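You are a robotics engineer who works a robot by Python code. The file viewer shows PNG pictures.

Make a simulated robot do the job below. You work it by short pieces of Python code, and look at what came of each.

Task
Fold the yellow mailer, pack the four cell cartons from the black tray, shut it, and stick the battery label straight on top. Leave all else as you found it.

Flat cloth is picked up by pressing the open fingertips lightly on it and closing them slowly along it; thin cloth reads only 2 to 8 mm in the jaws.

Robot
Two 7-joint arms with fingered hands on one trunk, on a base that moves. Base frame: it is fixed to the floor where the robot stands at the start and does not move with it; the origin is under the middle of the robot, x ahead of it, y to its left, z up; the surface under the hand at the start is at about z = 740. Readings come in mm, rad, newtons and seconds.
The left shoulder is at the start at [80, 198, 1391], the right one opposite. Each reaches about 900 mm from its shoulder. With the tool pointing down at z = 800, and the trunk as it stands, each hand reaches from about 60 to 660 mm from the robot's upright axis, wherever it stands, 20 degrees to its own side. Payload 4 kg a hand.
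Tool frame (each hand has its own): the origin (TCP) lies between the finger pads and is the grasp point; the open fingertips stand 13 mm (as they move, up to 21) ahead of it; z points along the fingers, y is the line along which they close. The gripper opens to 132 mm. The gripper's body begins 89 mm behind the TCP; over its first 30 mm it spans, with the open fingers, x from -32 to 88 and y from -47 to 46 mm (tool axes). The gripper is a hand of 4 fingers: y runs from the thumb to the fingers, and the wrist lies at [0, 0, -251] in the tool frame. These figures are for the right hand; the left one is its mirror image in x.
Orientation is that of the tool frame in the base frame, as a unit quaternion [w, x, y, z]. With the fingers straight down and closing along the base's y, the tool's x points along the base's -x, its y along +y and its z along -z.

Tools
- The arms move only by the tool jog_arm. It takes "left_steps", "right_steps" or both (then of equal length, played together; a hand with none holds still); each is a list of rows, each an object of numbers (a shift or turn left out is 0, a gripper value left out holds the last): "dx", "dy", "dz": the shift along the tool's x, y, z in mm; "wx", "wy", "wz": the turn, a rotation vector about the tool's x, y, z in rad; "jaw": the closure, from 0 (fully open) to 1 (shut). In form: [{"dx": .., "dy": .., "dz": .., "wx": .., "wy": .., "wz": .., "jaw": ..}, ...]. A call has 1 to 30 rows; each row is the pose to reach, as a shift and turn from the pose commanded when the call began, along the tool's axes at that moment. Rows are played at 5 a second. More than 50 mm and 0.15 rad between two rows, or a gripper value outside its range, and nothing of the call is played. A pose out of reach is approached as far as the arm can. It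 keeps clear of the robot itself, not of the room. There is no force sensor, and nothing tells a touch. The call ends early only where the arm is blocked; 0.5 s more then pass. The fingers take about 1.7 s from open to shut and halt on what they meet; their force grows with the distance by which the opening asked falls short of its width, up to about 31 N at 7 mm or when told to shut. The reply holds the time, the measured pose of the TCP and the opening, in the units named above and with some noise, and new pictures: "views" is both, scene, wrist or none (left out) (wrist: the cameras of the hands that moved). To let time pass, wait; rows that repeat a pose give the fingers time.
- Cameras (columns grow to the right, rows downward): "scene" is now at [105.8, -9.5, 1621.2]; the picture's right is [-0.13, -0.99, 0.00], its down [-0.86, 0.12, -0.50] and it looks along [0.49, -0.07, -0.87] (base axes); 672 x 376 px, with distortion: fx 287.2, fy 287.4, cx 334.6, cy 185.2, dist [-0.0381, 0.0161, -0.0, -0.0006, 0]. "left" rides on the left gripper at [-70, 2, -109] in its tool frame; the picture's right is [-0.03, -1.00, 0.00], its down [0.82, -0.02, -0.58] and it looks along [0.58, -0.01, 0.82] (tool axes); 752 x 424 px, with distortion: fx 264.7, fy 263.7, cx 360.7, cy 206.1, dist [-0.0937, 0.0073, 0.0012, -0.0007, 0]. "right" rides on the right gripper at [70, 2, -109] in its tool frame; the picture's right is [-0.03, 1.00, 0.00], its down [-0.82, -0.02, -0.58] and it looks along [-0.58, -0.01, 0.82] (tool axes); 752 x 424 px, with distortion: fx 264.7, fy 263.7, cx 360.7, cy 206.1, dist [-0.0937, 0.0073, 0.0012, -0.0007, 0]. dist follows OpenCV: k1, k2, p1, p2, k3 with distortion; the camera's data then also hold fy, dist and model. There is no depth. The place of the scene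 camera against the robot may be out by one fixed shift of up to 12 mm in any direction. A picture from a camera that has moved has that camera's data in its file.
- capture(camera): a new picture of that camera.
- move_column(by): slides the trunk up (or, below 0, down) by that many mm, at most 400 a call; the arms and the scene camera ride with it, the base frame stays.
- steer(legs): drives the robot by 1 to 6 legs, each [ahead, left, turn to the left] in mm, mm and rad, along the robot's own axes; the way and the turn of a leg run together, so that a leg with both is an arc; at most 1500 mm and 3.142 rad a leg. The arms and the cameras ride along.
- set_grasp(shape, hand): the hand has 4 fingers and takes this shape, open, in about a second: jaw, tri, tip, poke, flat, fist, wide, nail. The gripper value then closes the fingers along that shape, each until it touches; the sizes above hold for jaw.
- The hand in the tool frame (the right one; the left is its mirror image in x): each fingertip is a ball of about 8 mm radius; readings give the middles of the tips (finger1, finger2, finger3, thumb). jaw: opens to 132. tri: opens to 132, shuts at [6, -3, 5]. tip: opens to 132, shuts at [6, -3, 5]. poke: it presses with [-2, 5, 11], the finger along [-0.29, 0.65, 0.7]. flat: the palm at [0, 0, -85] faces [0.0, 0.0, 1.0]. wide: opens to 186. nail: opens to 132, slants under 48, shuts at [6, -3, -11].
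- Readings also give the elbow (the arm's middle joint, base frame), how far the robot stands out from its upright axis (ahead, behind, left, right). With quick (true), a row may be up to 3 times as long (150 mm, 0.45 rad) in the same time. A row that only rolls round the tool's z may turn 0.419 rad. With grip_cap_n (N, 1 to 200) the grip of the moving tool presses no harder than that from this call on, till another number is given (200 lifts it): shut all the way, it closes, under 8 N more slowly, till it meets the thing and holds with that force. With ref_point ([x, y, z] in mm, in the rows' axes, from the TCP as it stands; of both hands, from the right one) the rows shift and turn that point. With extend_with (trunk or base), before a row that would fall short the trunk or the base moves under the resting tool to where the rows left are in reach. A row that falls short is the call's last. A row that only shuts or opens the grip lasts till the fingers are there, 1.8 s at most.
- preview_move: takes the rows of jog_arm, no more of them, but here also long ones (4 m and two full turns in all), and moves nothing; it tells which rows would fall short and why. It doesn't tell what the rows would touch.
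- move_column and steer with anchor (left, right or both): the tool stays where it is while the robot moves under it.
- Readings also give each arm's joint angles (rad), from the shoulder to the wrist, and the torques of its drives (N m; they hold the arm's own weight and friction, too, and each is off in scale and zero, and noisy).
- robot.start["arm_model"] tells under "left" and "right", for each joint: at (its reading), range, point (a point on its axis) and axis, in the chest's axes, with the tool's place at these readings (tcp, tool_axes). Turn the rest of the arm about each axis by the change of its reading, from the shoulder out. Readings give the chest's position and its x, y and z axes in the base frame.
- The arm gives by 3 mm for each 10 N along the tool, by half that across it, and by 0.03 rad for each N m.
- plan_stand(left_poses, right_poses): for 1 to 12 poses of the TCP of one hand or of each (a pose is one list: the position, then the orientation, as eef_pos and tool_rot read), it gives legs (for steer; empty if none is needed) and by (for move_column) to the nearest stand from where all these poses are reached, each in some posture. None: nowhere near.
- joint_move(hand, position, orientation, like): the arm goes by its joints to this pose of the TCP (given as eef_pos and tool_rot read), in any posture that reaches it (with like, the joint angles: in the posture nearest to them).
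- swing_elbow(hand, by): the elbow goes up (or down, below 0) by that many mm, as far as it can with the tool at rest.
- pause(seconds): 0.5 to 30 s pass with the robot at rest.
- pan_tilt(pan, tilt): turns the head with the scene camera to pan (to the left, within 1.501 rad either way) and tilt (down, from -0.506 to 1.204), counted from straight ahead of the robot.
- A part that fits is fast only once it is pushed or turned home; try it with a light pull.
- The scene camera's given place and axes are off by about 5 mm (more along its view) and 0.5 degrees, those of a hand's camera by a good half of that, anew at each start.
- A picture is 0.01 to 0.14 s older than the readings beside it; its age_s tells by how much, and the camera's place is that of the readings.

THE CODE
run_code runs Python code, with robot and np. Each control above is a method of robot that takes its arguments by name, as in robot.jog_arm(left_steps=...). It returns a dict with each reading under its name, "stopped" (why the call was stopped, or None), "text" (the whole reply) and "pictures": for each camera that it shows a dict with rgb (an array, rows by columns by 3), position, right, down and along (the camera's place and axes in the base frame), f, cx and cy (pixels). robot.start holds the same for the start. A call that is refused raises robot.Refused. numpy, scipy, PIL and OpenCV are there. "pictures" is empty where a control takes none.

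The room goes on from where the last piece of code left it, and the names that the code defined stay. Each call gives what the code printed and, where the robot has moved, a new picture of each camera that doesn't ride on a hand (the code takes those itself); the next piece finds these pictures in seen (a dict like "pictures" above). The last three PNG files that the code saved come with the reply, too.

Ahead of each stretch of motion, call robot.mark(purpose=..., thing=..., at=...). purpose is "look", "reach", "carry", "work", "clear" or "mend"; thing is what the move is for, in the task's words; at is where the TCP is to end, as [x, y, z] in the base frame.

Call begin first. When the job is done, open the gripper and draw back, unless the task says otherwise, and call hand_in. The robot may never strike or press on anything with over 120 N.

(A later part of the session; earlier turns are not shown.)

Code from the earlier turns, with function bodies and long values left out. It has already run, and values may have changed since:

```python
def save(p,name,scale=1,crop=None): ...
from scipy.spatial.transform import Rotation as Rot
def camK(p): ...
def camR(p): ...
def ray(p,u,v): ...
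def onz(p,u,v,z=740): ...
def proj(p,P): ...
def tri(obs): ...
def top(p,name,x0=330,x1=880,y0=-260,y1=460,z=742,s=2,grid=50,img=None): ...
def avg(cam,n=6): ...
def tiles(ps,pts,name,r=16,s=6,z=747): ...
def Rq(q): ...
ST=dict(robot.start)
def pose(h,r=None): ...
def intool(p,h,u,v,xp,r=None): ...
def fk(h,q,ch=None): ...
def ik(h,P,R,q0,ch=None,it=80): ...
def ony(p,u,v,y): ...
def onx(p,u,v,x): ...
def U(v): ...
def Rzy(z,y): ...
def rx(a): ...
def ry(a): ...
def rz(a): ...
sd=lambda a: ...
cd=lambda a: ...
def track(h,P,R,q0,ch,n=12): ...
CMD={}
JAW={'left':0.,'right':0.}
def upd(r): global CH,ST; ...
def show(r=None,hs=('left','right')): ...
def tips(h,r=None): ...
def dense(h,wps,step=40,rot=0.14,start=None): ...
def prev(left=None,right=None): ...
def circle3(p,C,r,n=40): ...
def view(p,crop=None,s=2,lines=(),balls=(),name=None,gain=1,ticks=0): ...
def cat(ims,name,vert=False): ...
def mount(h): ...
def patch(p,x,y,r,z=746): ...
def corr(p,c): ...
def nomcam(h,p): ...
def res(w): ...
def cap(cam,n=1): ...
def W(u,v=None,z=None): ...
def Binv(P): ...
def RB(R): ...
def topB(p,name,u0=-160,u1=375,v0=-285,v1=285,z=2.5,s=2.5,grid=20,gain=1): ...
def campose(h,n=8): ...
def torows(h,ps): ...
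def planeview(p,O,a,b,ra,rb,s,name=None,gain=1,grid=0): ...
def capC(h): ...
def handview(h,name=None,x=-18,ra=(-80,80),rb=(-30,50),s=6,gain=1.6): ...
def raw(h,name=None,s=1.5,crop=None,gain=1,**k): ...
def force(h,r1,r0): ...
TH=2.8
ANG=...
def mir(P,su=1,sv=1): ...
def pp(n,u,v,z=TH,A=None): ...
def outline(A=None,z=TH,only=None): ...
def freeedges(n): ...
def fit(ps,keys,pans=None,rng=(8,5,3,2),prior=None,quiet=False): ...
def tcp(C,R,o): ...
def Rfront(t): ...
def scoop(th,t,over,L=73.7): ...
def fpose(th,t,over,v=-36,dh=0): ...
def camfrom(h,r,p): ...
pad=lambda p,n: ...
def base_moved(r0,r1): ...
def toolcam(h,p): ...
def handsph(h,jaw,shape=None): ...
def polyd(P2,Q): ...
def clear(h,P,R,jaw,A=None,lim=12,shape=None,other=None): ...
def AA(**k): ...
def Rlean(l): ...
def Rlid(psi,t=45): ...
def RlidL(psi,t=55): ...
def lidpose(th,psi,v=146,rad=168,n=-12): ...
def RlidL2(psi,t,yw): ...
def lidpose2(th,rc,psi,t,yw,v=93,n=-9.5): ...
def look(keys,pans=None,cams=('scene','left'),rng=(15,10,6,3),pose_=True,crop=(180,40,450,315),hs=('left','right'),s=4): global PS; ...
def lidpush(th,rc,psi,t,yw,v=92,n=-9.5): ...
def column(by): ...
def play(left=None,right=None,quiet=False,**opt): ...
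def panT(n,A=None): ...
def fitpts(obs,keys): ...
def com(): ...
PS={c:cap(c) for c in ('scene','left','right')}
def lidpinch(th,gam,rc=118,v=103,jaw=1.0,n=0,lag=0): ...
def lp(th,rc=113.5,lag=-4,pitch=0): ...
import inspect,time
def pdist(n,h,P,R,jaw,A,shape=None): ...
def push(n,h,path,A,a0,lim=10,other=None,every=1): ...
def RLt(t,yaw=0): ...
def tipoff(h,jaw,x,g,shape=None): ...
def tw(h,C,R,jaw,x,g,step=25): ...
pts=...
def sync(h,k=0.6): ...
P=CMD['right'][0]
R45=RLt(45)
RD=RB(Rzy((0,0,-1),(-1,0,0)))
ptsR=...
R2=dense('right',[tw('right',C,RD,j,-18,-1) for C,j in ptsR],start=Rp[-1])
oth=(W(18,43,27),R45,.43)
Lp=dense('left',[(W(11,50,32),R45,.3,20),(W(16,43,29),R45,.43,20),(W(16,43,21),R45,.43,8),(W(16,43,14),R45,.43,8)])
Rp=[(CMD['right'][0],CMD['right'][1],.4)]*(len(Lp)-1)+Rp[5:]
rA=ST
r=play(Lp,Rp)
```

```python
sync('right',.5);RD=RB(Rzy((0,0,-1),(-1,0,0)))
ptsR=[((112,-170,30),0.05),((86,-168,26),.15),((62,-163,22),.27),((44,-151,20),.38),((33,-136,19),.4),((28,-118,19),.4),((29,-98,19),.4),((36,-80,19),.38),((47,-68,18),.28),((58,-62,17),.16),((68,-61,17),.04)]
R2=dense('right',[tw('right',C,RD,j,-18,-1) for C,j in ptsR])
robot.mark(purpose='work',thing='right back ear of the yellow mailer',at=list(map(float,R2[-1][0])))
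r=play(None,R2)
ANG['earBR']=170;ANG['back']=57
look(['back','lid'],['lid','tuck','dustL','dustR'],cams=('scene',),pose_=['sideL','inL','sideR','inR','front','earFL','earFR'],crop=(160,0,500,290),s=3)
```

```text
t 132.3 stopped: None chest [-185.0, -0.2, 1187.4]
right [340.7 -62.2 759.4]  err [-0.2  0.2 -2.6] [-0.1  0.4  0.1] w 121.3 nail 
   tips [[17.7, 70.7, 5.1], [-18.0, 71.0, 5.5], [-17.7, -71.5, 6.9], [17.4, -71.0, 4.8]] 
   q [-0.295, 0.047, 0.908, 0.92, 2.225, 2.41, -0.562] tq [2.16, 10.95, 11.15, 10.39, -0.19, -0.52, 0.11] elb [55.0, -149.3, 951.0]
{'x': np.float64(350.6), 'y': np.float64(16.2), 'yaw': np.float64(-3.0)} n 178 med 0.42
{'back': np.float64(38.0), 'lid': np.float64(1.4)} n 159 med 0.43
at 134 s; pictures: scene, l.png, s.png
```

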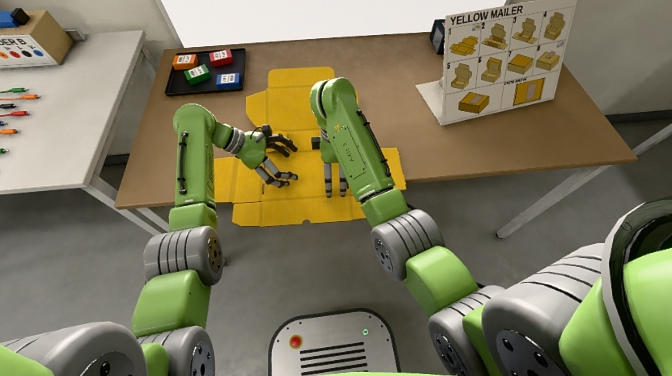

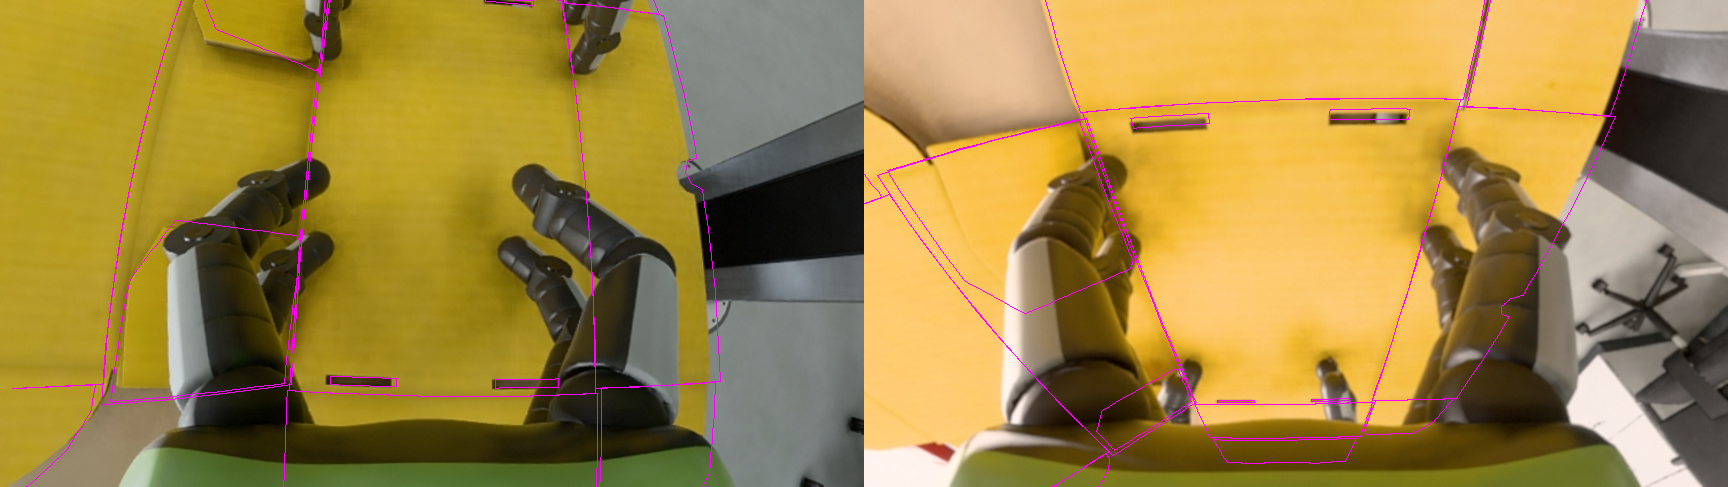

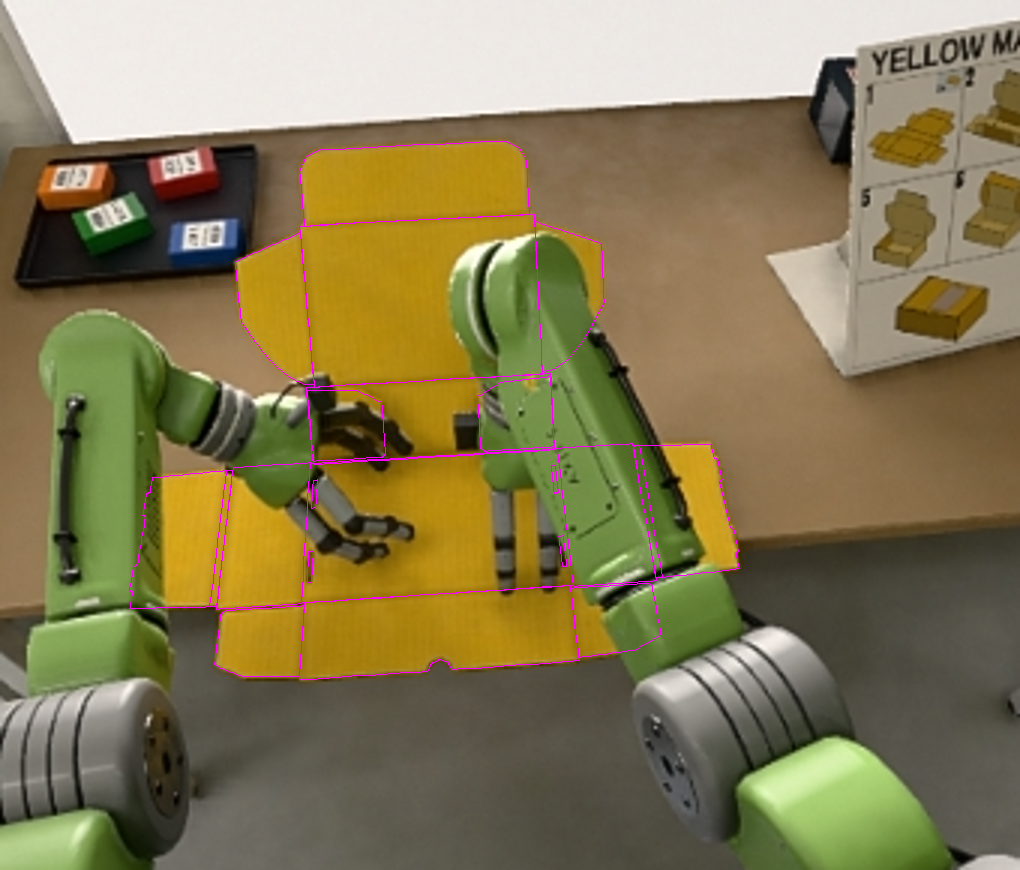

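```python
ANG.update(back=47,lid=-10,earBL=165,earBR=165)
fit([PS['scene'],PS['left'],PS['right']],['back','lid'],['lid','tuck','dustL','dustR'],rng=(15,10,6,3))
cat([view(PS['left'],(0,0,400,424),2.4,outline(),gain=1.2,ticks=50),view(PS['right'],(0,0,400,424),2.4,outline(),gain=.8,ticks=50)],'l.png');
view(PS['scene'],(200,30,420,240),5,outline(),name='s.png');
```

```text
{'back': np.float64(37.8), 'lid': np.float64(1.6)} n 164 med 0.43
at 134 s; pictures: l.png, s.png
```

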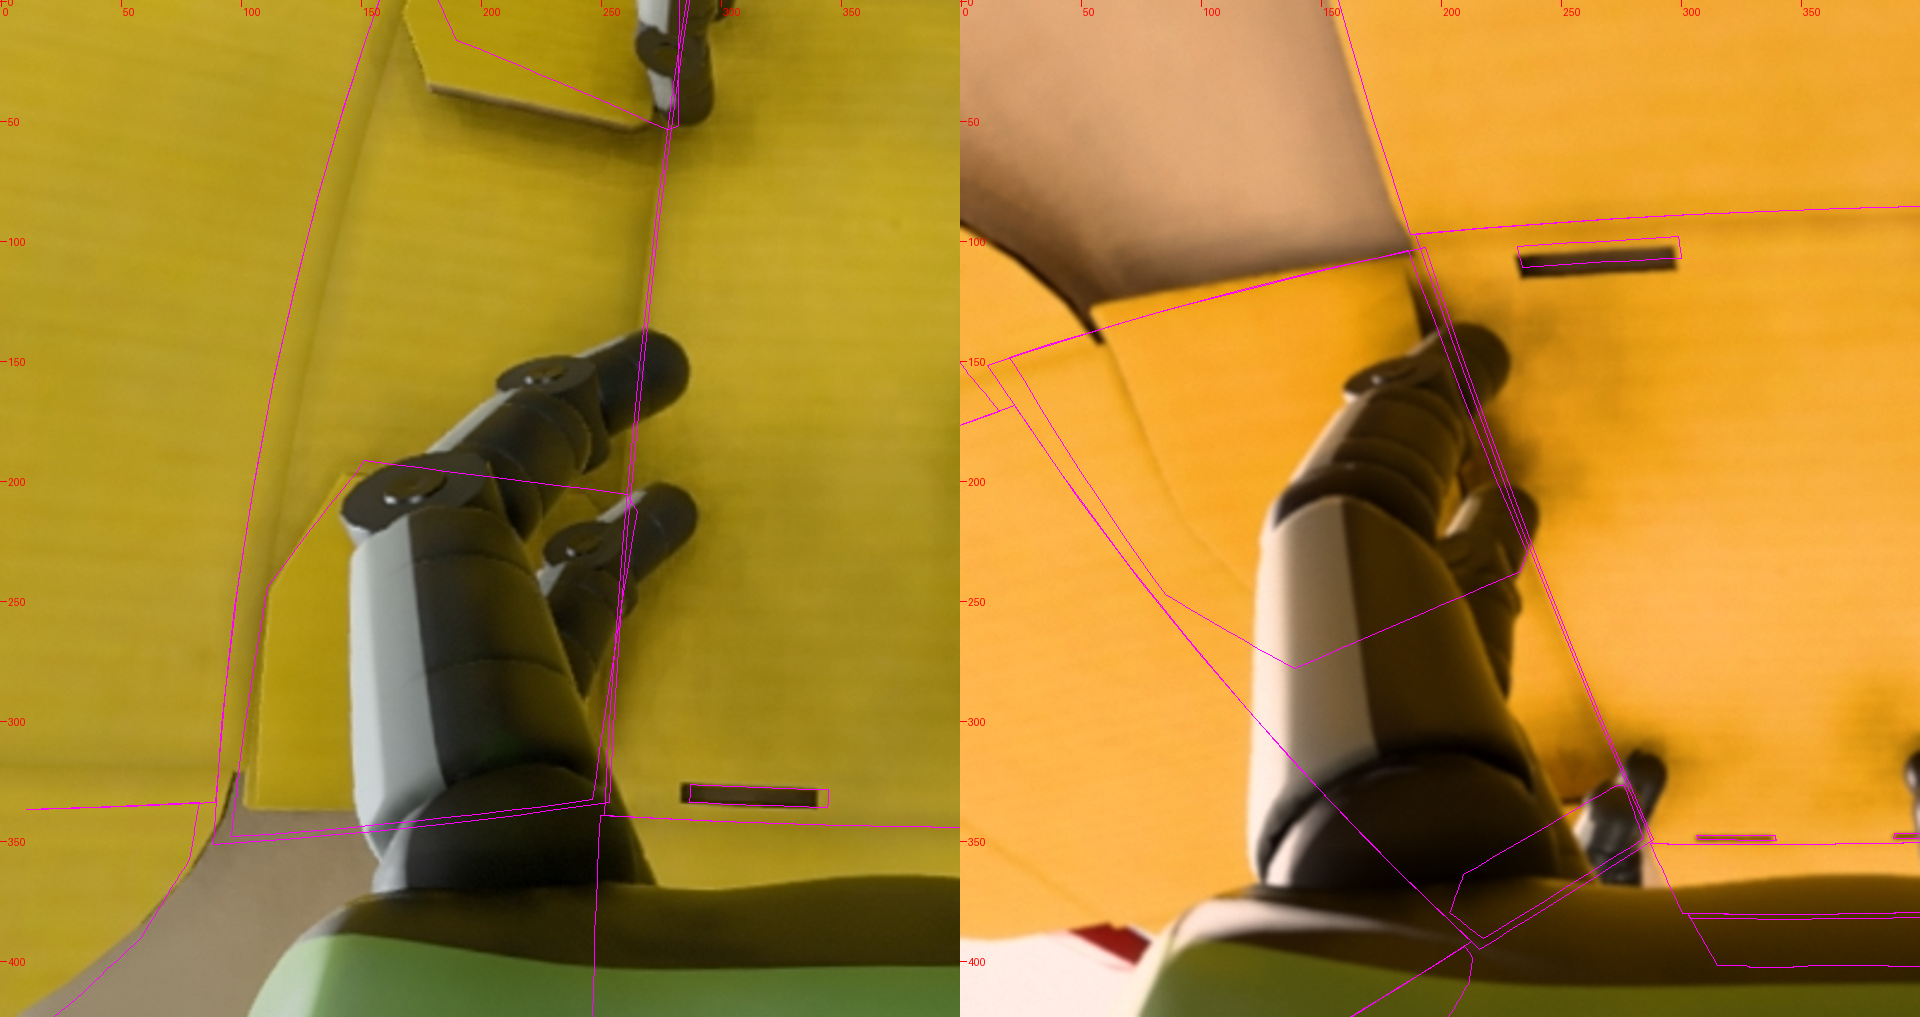

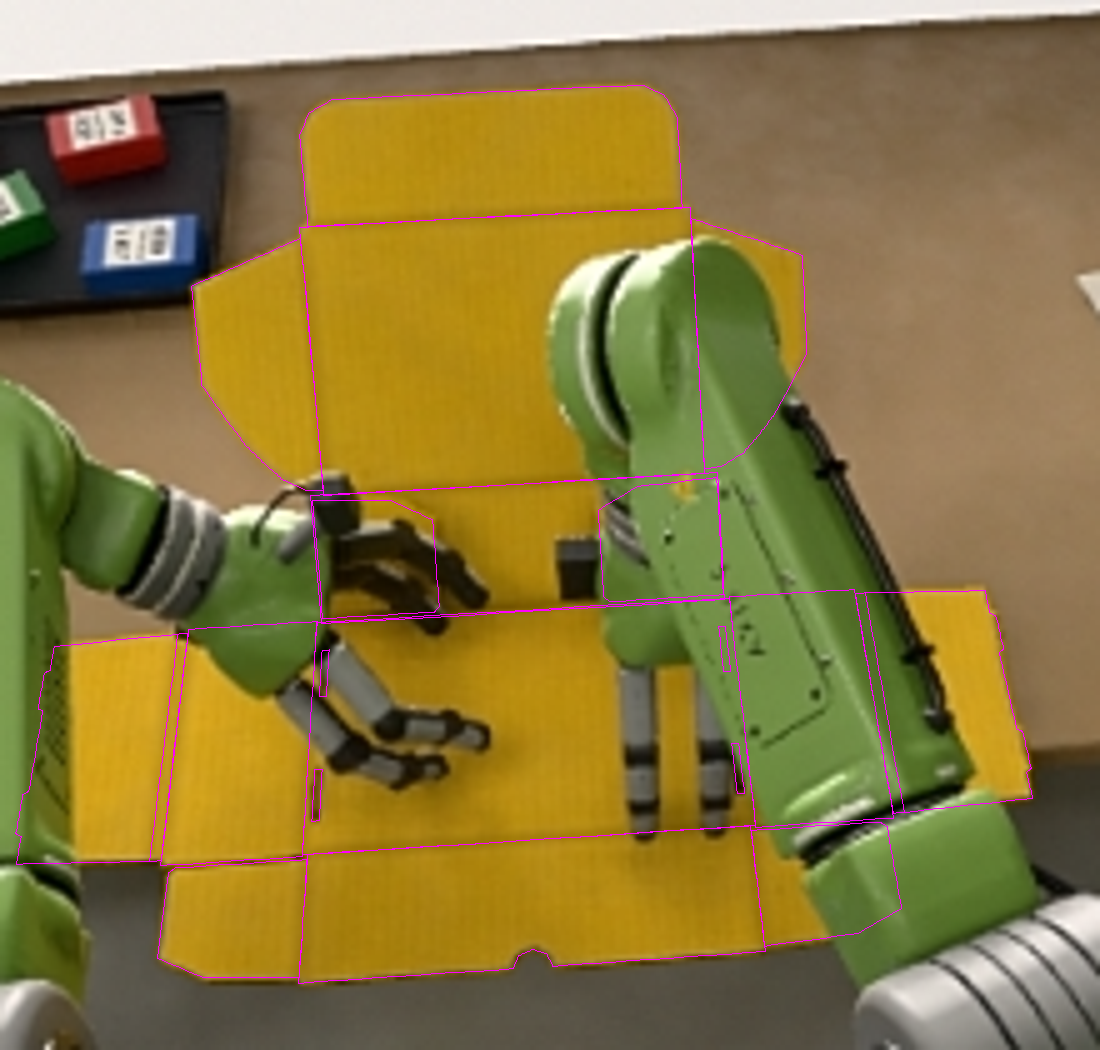

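```python
obs=[(PS['right'],(54,127),('earBR',147,-117.7,0)),(PS['right'],(59,142),('back',149.5,-110)),(PS['left'],(101,335),('earBL',147,117.7,0)),(PS['left'],(98,321),('back',149.5,110)),(PS['left'],(179,35),('earBR',131,-190.5,0)),(PS['left'],(264,51),('earBR',82,-190.5,0)),(PS['left'],(143,197),('earBL',131,190.5,0)),(PS['left'],(108,243),('earBL',143.5,166,0))]
fitpts(obs,['back','earBL','earBR'])
ANG['lid']=45-ANG['back']
fit([PS['scene']],['lid'],['lid','tuck','dustL','dustR'],rng=(15,10,6,3))
cat([view(PS['left'],(0,0,400,424),2,outline(),gain=1.2,ticks=50),view(PS['right'],(0,0,400,424),2,outline(),gain=.8,ticks=50)],'l.png');
view(PS['scene'],(200,30,420,240),4,outline(),name='s.png');
print(Binv(tips('right')),Binv(tips('left')))
```

```text
{'back': np.float64(15.5), 'earBL': np.float64(164.1), 'earBR': np.float64(165.5)} 13.8
{'lid': np.float64(37.1)} n 119 med 1.79
[[-76.69  -96.142  14.825]
 [-76.813 -60.442  14.37 ]
 [ 65.67  -61.463  11.969]
 [ 65.008 -96.556  14.129]] [[ 59.971  27.336  38.031]
 [ 62.918  52.594  11.793]
 [-31.58   52.095  12.571]
 [-30.719  25.16   38.523]]
at 134 s; pictures: l.png, s.png
```

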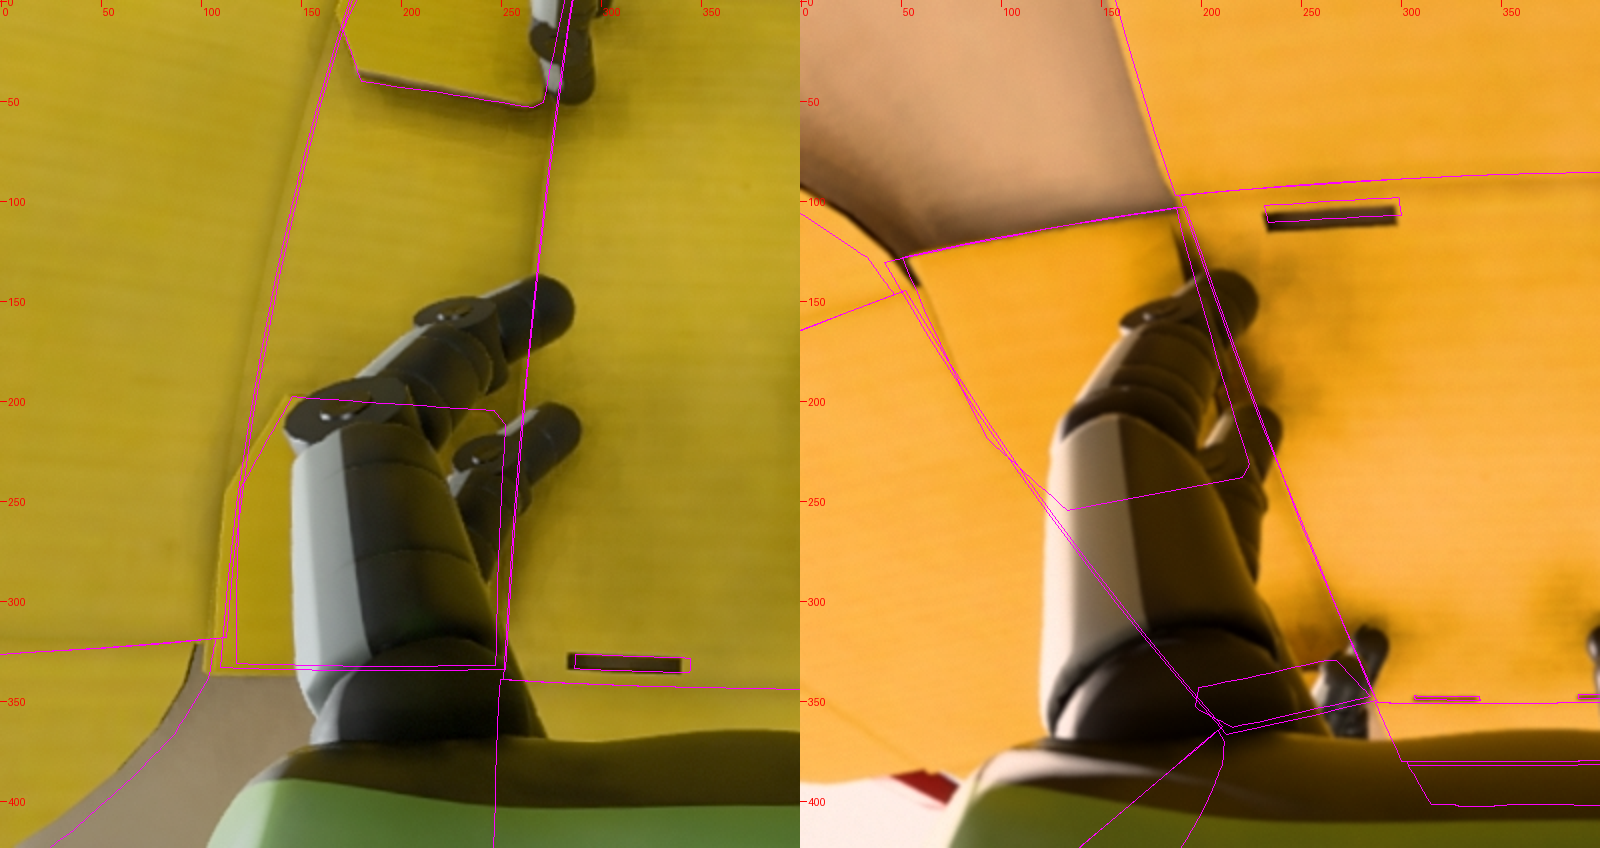

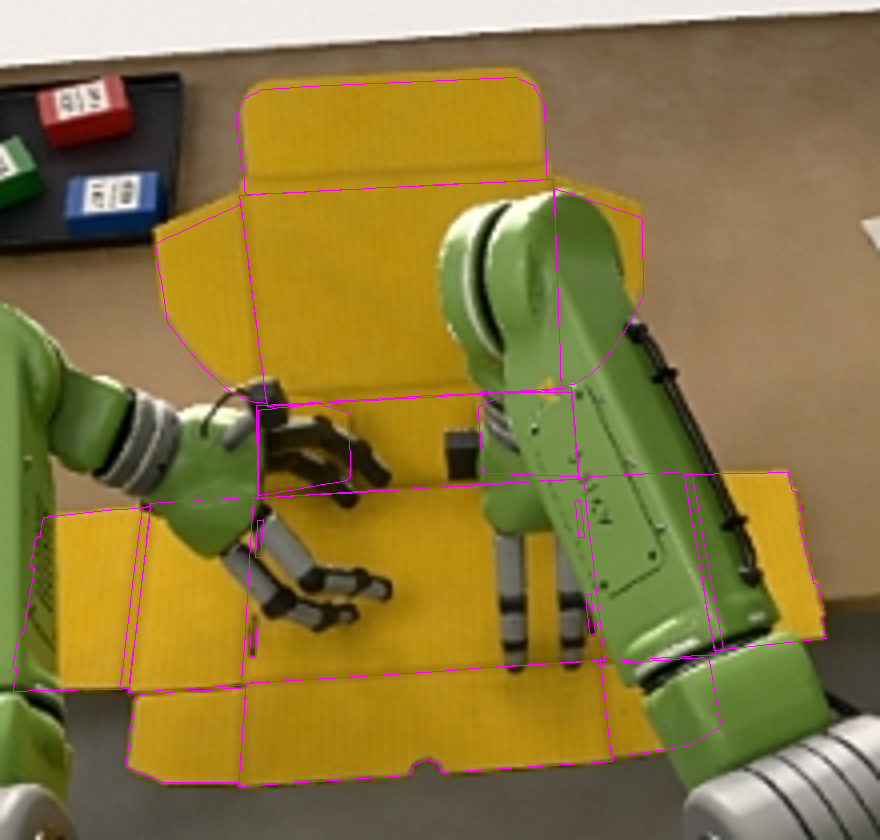

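```python
for th in range(0,75,10):
    A=AA(back=th,earBL=165,earBR=165)
    print(th,proj(PS['right'],W(pp('earBR',147,-117.7,0,A)))[0].round(),proj(PS['right'],W(pp('back',149.5,-110,TH,A)))[0].round(),proj(PS['left'],W(pp('earBL',147,117.7,0,A)))[0].round(),proj(PS['left'],W(pp('back',149.5,110,TH,A)))[0].round(),proj(PS['left'],W(pp('earBR',131,-190.5,0,A)))[0].round())
print(Binv(PS['right']['position']),Binv(PS['left']['position']))
cat([view(PS['left'],None,1.3,gain=1),view(PS['right'],None,1.3,gain=.6)],'l.png');
view(PS['scene'],(200,30,420,240),5,name='s.png');
```

```text
0 [ 73. 116.] [ 77. 131.] [137. 325.] [134. 311.] [181.  52.]
10 [ 55. 124.] [ 59. 140.] [122. 331.] [119. 315.] [179.  41.]
20 [ 39. 133.] [ 44. 150.] [109. 337.] [105. 321.] [180.  30.]
30 [ 26. 142.] [ 30. 160.] [100. 345.] [ 95. 328.] [184.  19.]
40 [ 15. 151.] [ 20. 171.] [ 94. 354.] [ 88. 335.] [193.  10.]
50 [ 10. 159.] [ 15. 181.] [ 94. 364.] [ 87. 344.] [206.   1.]
60 [ 10. 166.] [ 17. 190.] [101. 374.] [ 94. 354.] [223.  -4.]
70 [ 18. 171.] [ 26. 198.] [116. 385.] [109. 363.] [243.  -7.]
[  -5.577 -143.279  127.28 ] [ 18.765  68.951 156.046]
at 134 s; pictures: l.png, s.png
```

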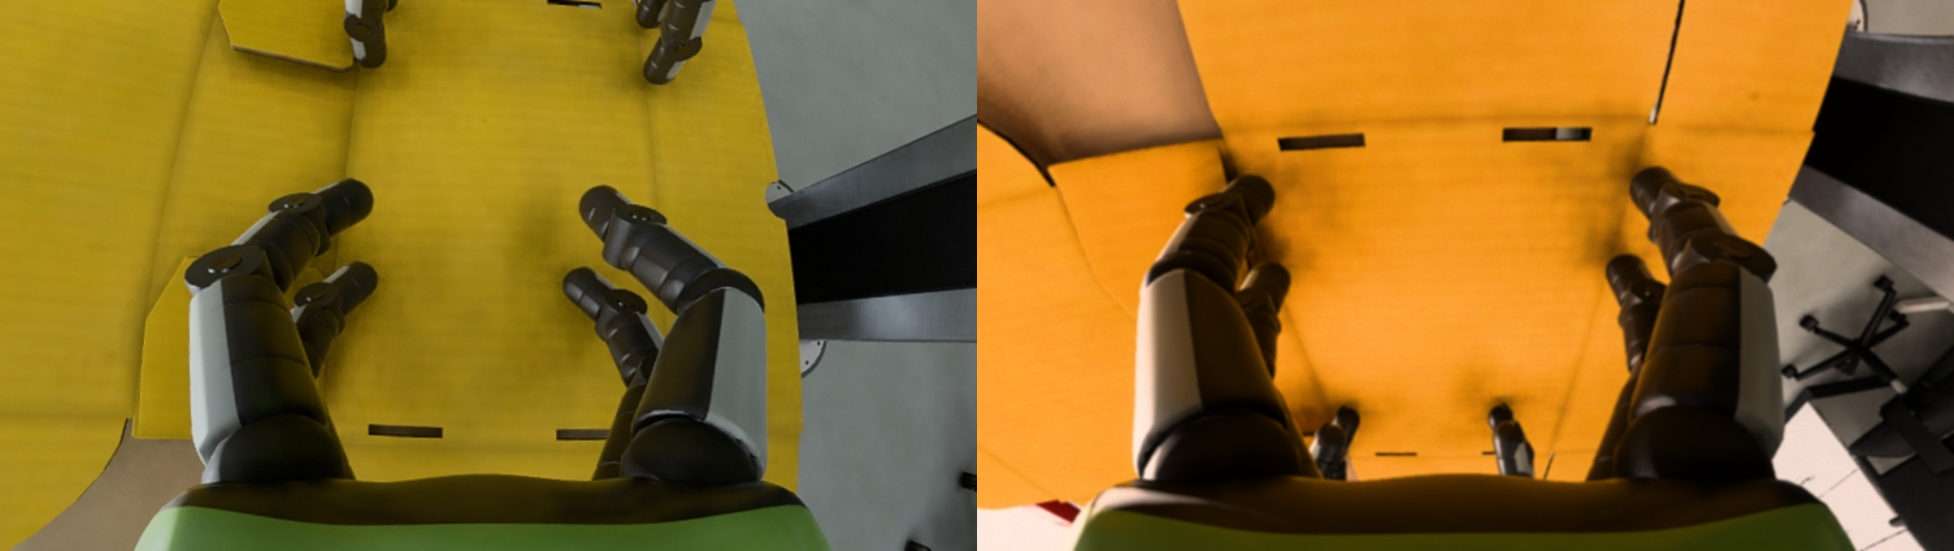

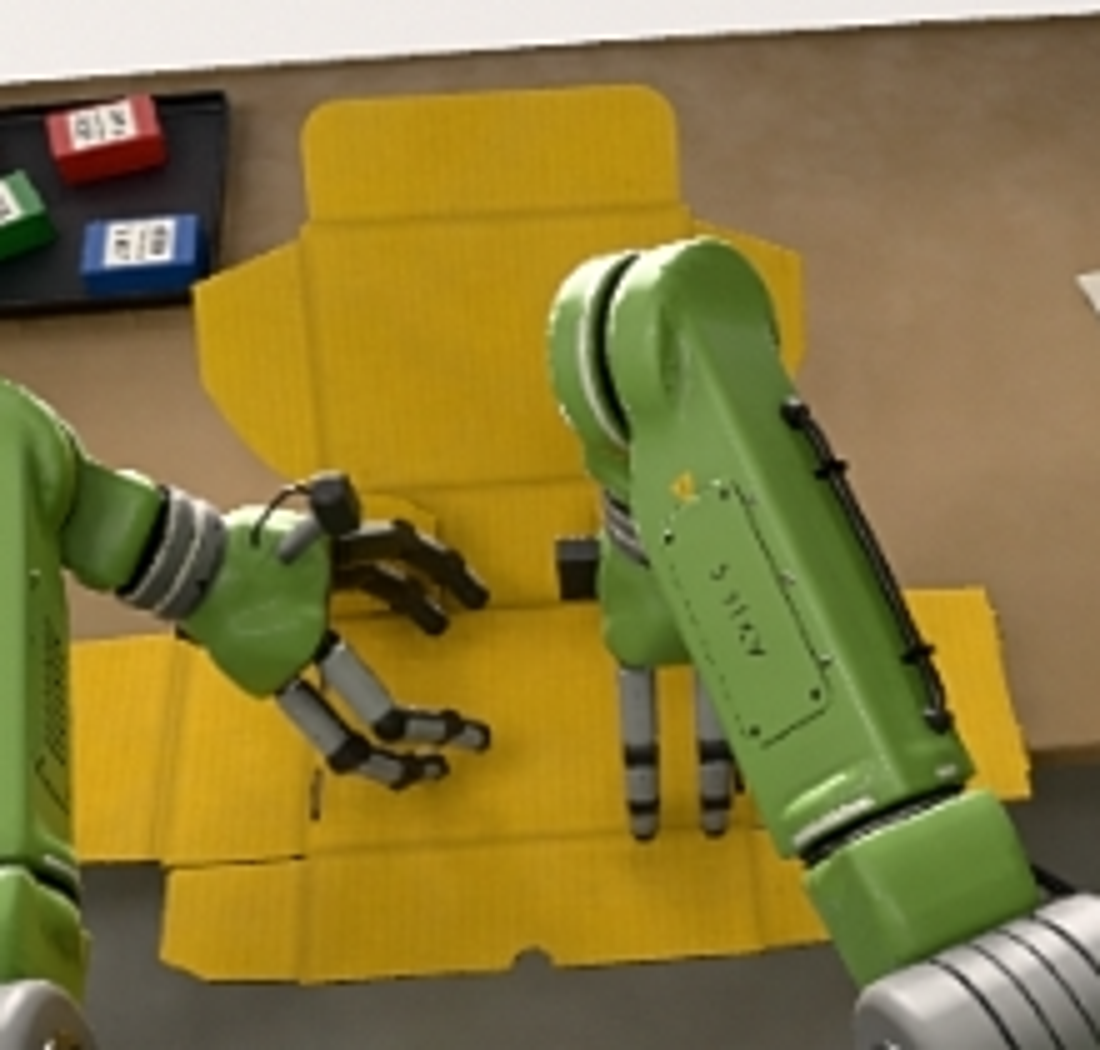

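```python
ANG.update(back=5,lid=3)
look(['back','lid'],['lid','tuck','dustL','dustR'],cams=('scene',),pose_=['sideL','inL','sideR','inR','front','earFL','earFR'],crop=(160,0,500,290),s=3)
```

```text
{'x': np.float64(350.6), 'y': np.float64(16.2), 'yaw': np.float64(-3.0)} n 175 med 0.43
{'back': np.float64(13.2), 'lid': np.float64(3.0)} n 128 med 0.46
at 134 s; pictures: l.png, s.png
```

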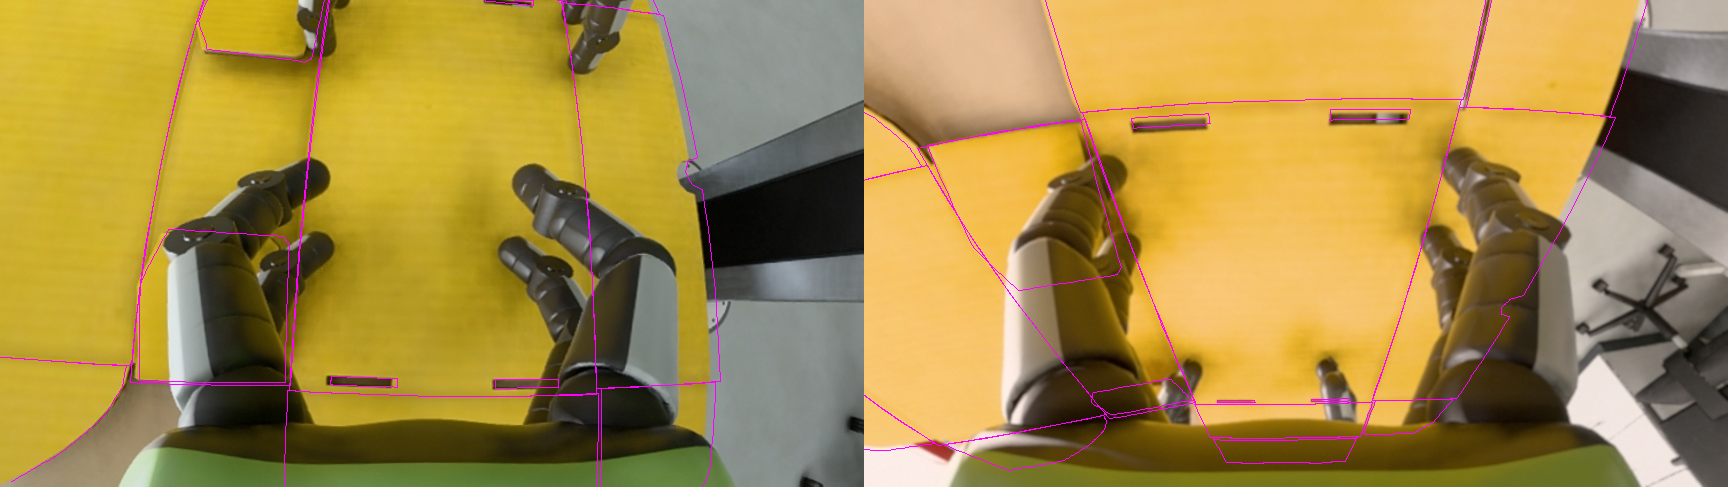

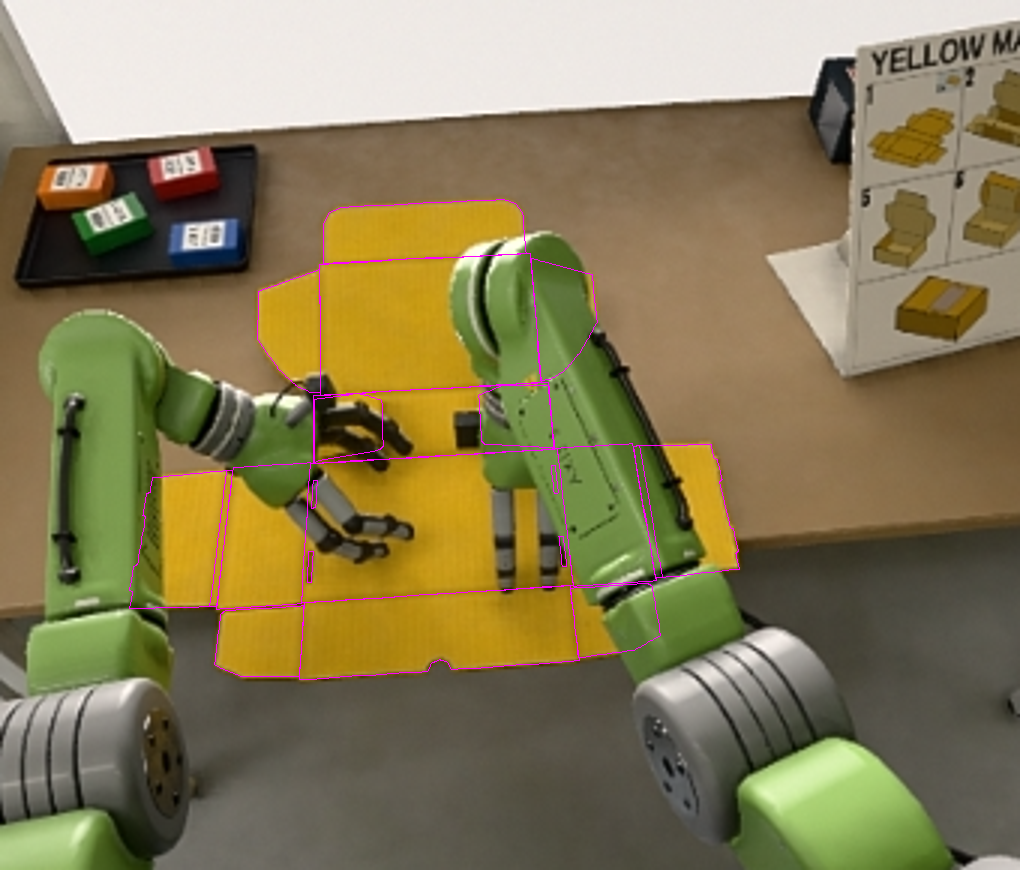

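```python
cat([view(PS['left'],(150,0,330,90),5,gain=1,ticks=20),view(PS['right'],(130,90,290,370),3.4,gain=.5,ticks=20),view(PS['left'],(100,150,320,350),3,gain=1,ticks=20)],'l.png');
for e in (140,150,160,170,175):
    A=AA(earBL=e,earBR=e)
    print(e,proj(PS['left'],W(pp('earBR',131,-190.5,0,A)))[0].round(),proj(PS['left'],W(pp('earBR',82,-190.5,0,A)))[0].round(),proj(PS['left'],W(pp('earBL',131,190.5,0,A)))[0].round(),proj(PS['left'],W(pp('earBL',143.5,166,0,A)))[0].round(),
      pdist('earBR','right',*pose('right'),0.07,A)[:2],pdist('earBL','left',*pose('left'),0.42,A)[:2])
```

```text
140 [167. -23.] [264. -11.] [103. 224.] [ 92. 268.] (np.float64(3.1246379869466896), 'T-m') (np.float64(-4.6694733785545095), 'F+m')
150 [170.   3.] [264.  15.] [121. 209.] [103. 256.] (np.float64(2.6247515502622036), 'T-m') (np.float64(-2.3161438377047716), 'F+m')
160 [176.  27.] [264.  39.] [137. 201.] [114. 248.] (np.float64(3.9921560990013205), 'T-d') (np.float64(0.8803527424646784), 'F+m')
170 [182.  47.] [265.  58.] [151. 198.] [124. 244.] (np.float64(4.735176690653848), 'T-d') (np.float64(5.78606484651201), 'F+d')
175 [185.  55.] [266.  65.] [157. 199.] [129. 243.] (np.float64(6.953602120613693), 'T-d') (np.float64(8.39529771620661), 'F+d')
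at 134 s; pictures: none, as the robot has not moved
```

View l.png

```text
The path l.png is not an absolute path, it should start with `/`. Maybe you meant /l.png?
```

```python
import os;print(os.getcwd())
cat([view(PS['left'],(150,0,330,90),4,gain=1,ticks=20),view(PS['right'],(130,90,290,370),3,gain=.5,ticks=20),view(PS['left'],(100,150,320,350),3,gain=1,ticks=20)],'z.png');
```

```text
/workdir/runs/start0
at 134 s; pictures: z.png
```

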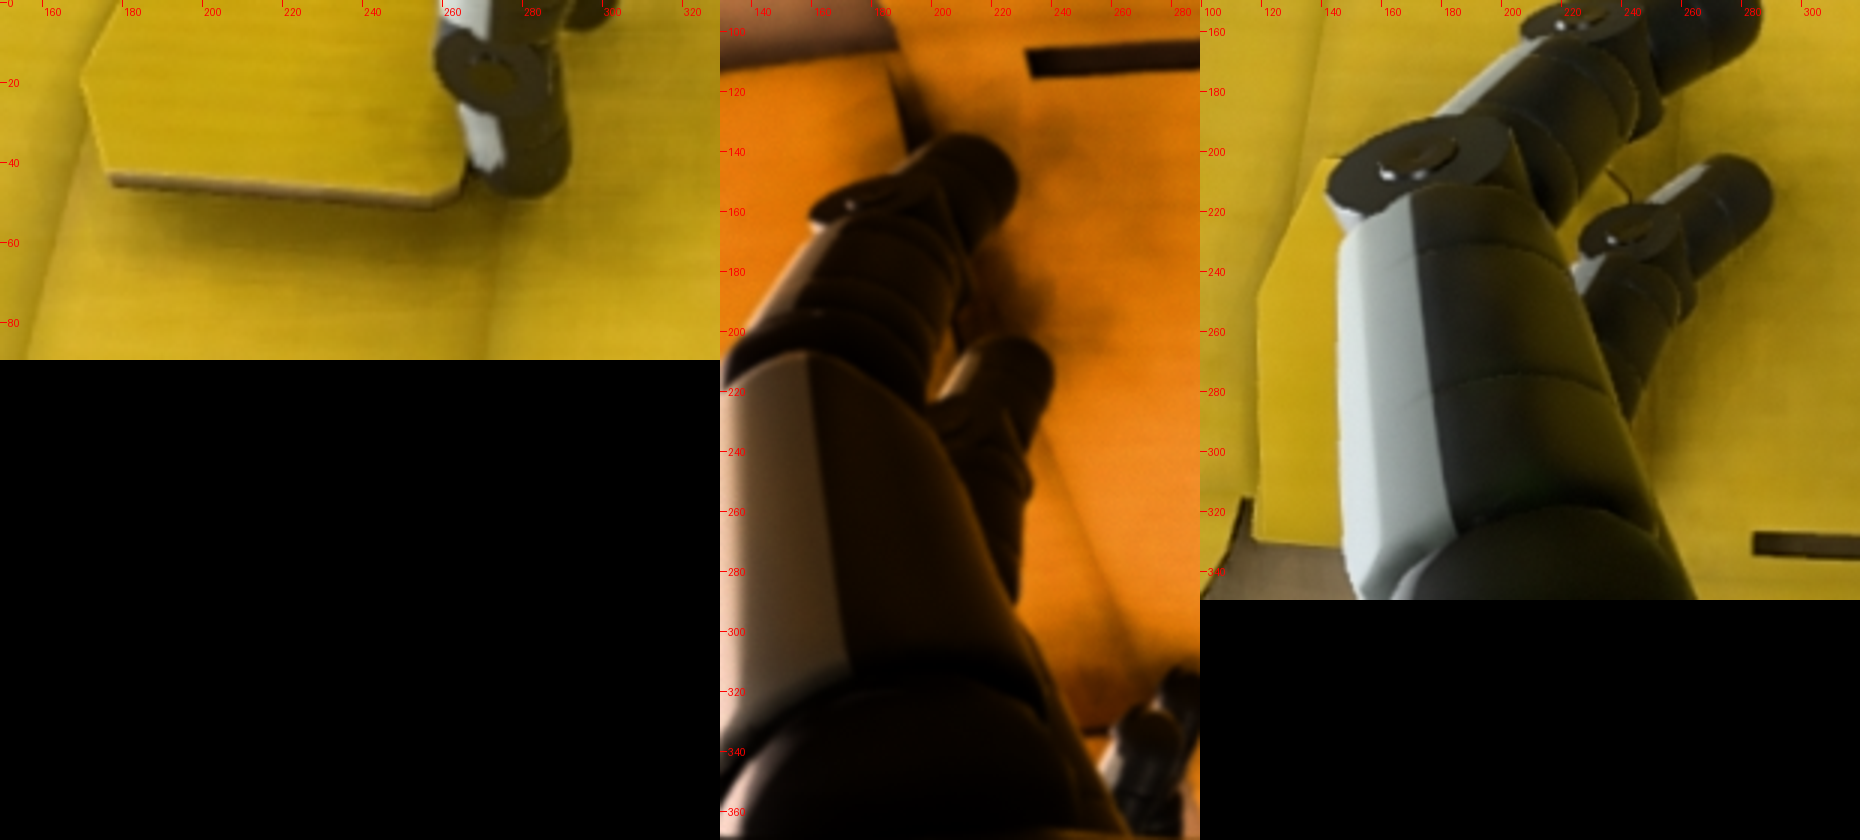

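```python
RD=RB(Rzy((0,0,-1),(-1,0,0)));RF=Rfront(35)
Rp=dense('right',[(W(-22,-74,34),RD,.12,22),(W(-60,-62,58),Rfront(10),.25,40),(W(-118,-48,48),Rfront(26),.4,40),tw('right',(-168,-27,4),RF,.45,-18,1,30),tw('right',(-163,-27,-13),RF,.45,-18,1,30)])
oth=(*pose('left'),.42)
for k,p in enumerate(Rp): print(k,Binv(p[0]).round(0),round(p[2],2),clear('right',*p,AA(back=50,earBL=160,earBR=90,front=0),8,other=oth))
prev(None,Rp)
robot.mark(purpose='reach',thing='front wall of the yellow mailer',at=list(map(float,Rp[-1][0])))
r=play(None,Rp)
time.sleep(1.0)
PS={c:cap(c) for c in ('scene','left','right')}
cat([view(PS[h],None,1.15,gain=1) for h in ('left','right')],'l.png');view(PS['scene'],(160,0,500,290),3,name='s.png');
```

```text
0 [-22. -74.  34.] 0.12 []
1 [-41. -68.  46.] 0.18 []
2 [-60. -62.  58.] 0.25 []
3 [-89. -55.  53.] 0.32 []
4 [-118.  -48.   48.] 0.4 []
5 [-125.  -47.   39.] 0.43 []
6 [-132.  -45.   30.] 0.45 []
7 [-127.  -45.   13.] 0.45 []
every row is in reach
right fingertips at the last pose, as now bent (base frame): [[164.0, -37.0, 708.0], [167.0, -2.0, 709.0], [286.0, -8.0, 793.0], [282.0, -43.0, 790.0]]
t 135.9 stopped: None chest [-185.3, -0.3, 1187.5]
right [221.6 -21.8 753.4]  err [ 0.6  0.3 -0.1] [-0.2 -0.3 -0. ] w 71.8 nail 
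   tips [[17.9, 38.9, 6.1], [-18.5, 39.0, 5.5], [-18.4, -39.3, 4.0], [18.5, -41.5, 4.7]] 
   q [-0.792, -0.604, 0.728, 1.801, 2.124, 1.81, 0.215] tq [1.47, 1.54, 6.7, 8.93, -0.09, -0.31, -0.05] elb [-132.1, -224.4, 884.8]
at 136 s; pictures: scene, l.png, s.png
```

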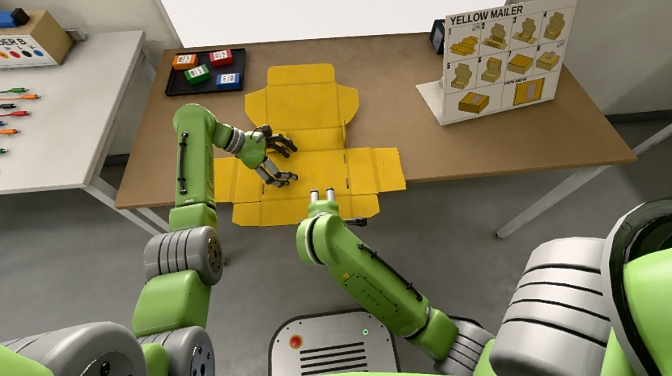

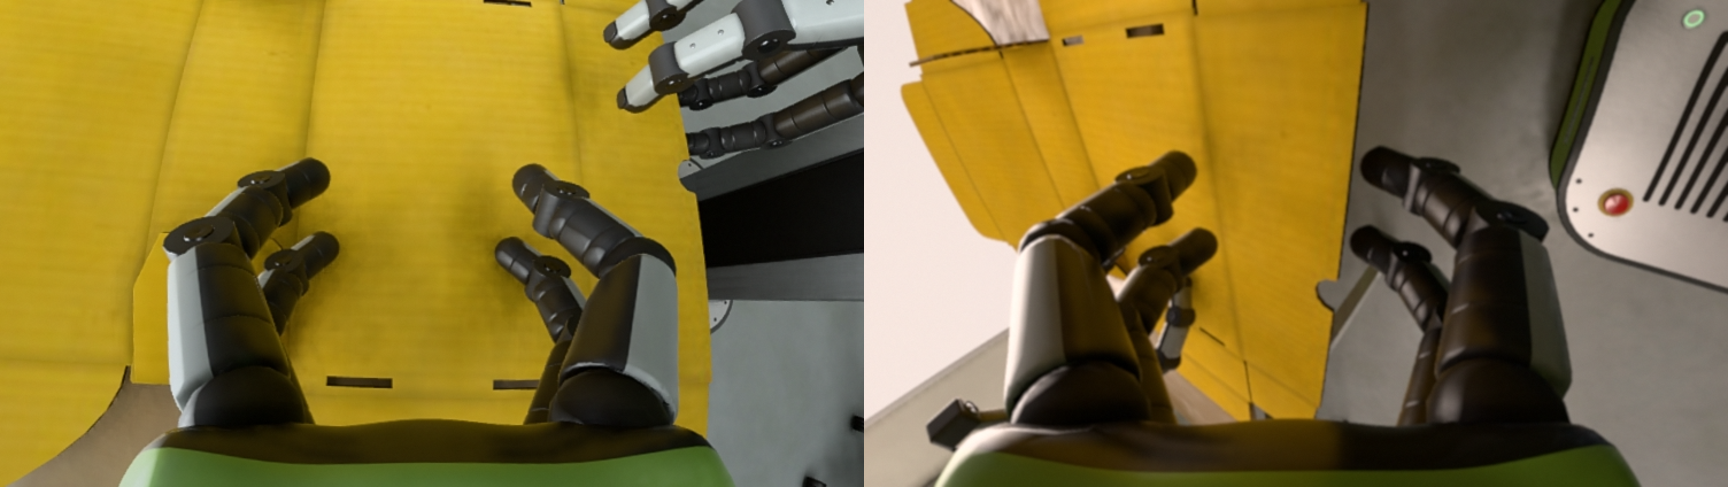

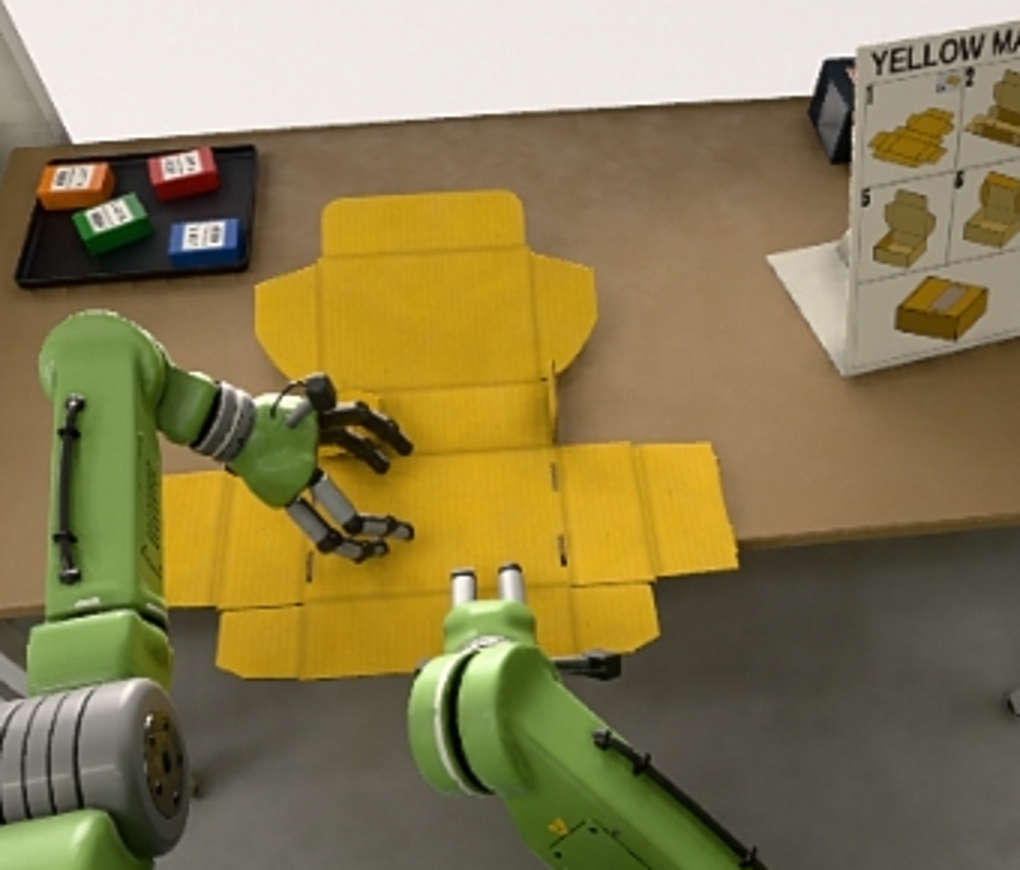

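```python
ANG.update(back=17,lid=3,earBR=98,earBL=160,front=0)
look(['back','lid','earBR'],['lid','tuck','dustL','dustR'],cams=('scene',),pose_=['sideL','inL','sideR','inR','front','earFL','earFR'],crop=(200,40,420,240),s=4,hs=())
for e in (85,90,95,100,105):
    A=AA(earBR=e);print(e,[proj(PS[c],W(pp('earBR',*q,1.4,A)))[0].round() for c in('right','scene') for q in((131,-190.5),(82,-190.5))])
cat([view(PS['right'],(20,0,240,120),4,gain=1,ticks=10),view(PS['scene'],(320,105,370,160),8,ticks=5)],'l.png');
```

```text
{'x': np.float64(351.8), 'y': np.float64(16.4), 'yaw': np.float64(-2.8)} n 204 med 0.42
{'back': np.float64(14.4), 'lid': np.float64(5.4), 'earBR': np.float64(98.0)} n 168 med 0.45
85 [array([35., 46.]), array([60., 37.]), array([346., 120.]), array([348., 136.])]
90 [array([38., 55.]), array([63., 47.]), array([344., 120.]), array([345., 136.])]
95 [array([43., 64.]), array([68., 57.]), array([341., 120.]), array([343., 137.])]
100 [array([48., 72.]), array([73., 67.]), array([339., 121.]), array([341., 137.])]
105 [array([53., 79.]), array([79., 75.]), array([337., 121.]), array([338., 137.])]
at 136 s; pictures: s.png, l.png
```

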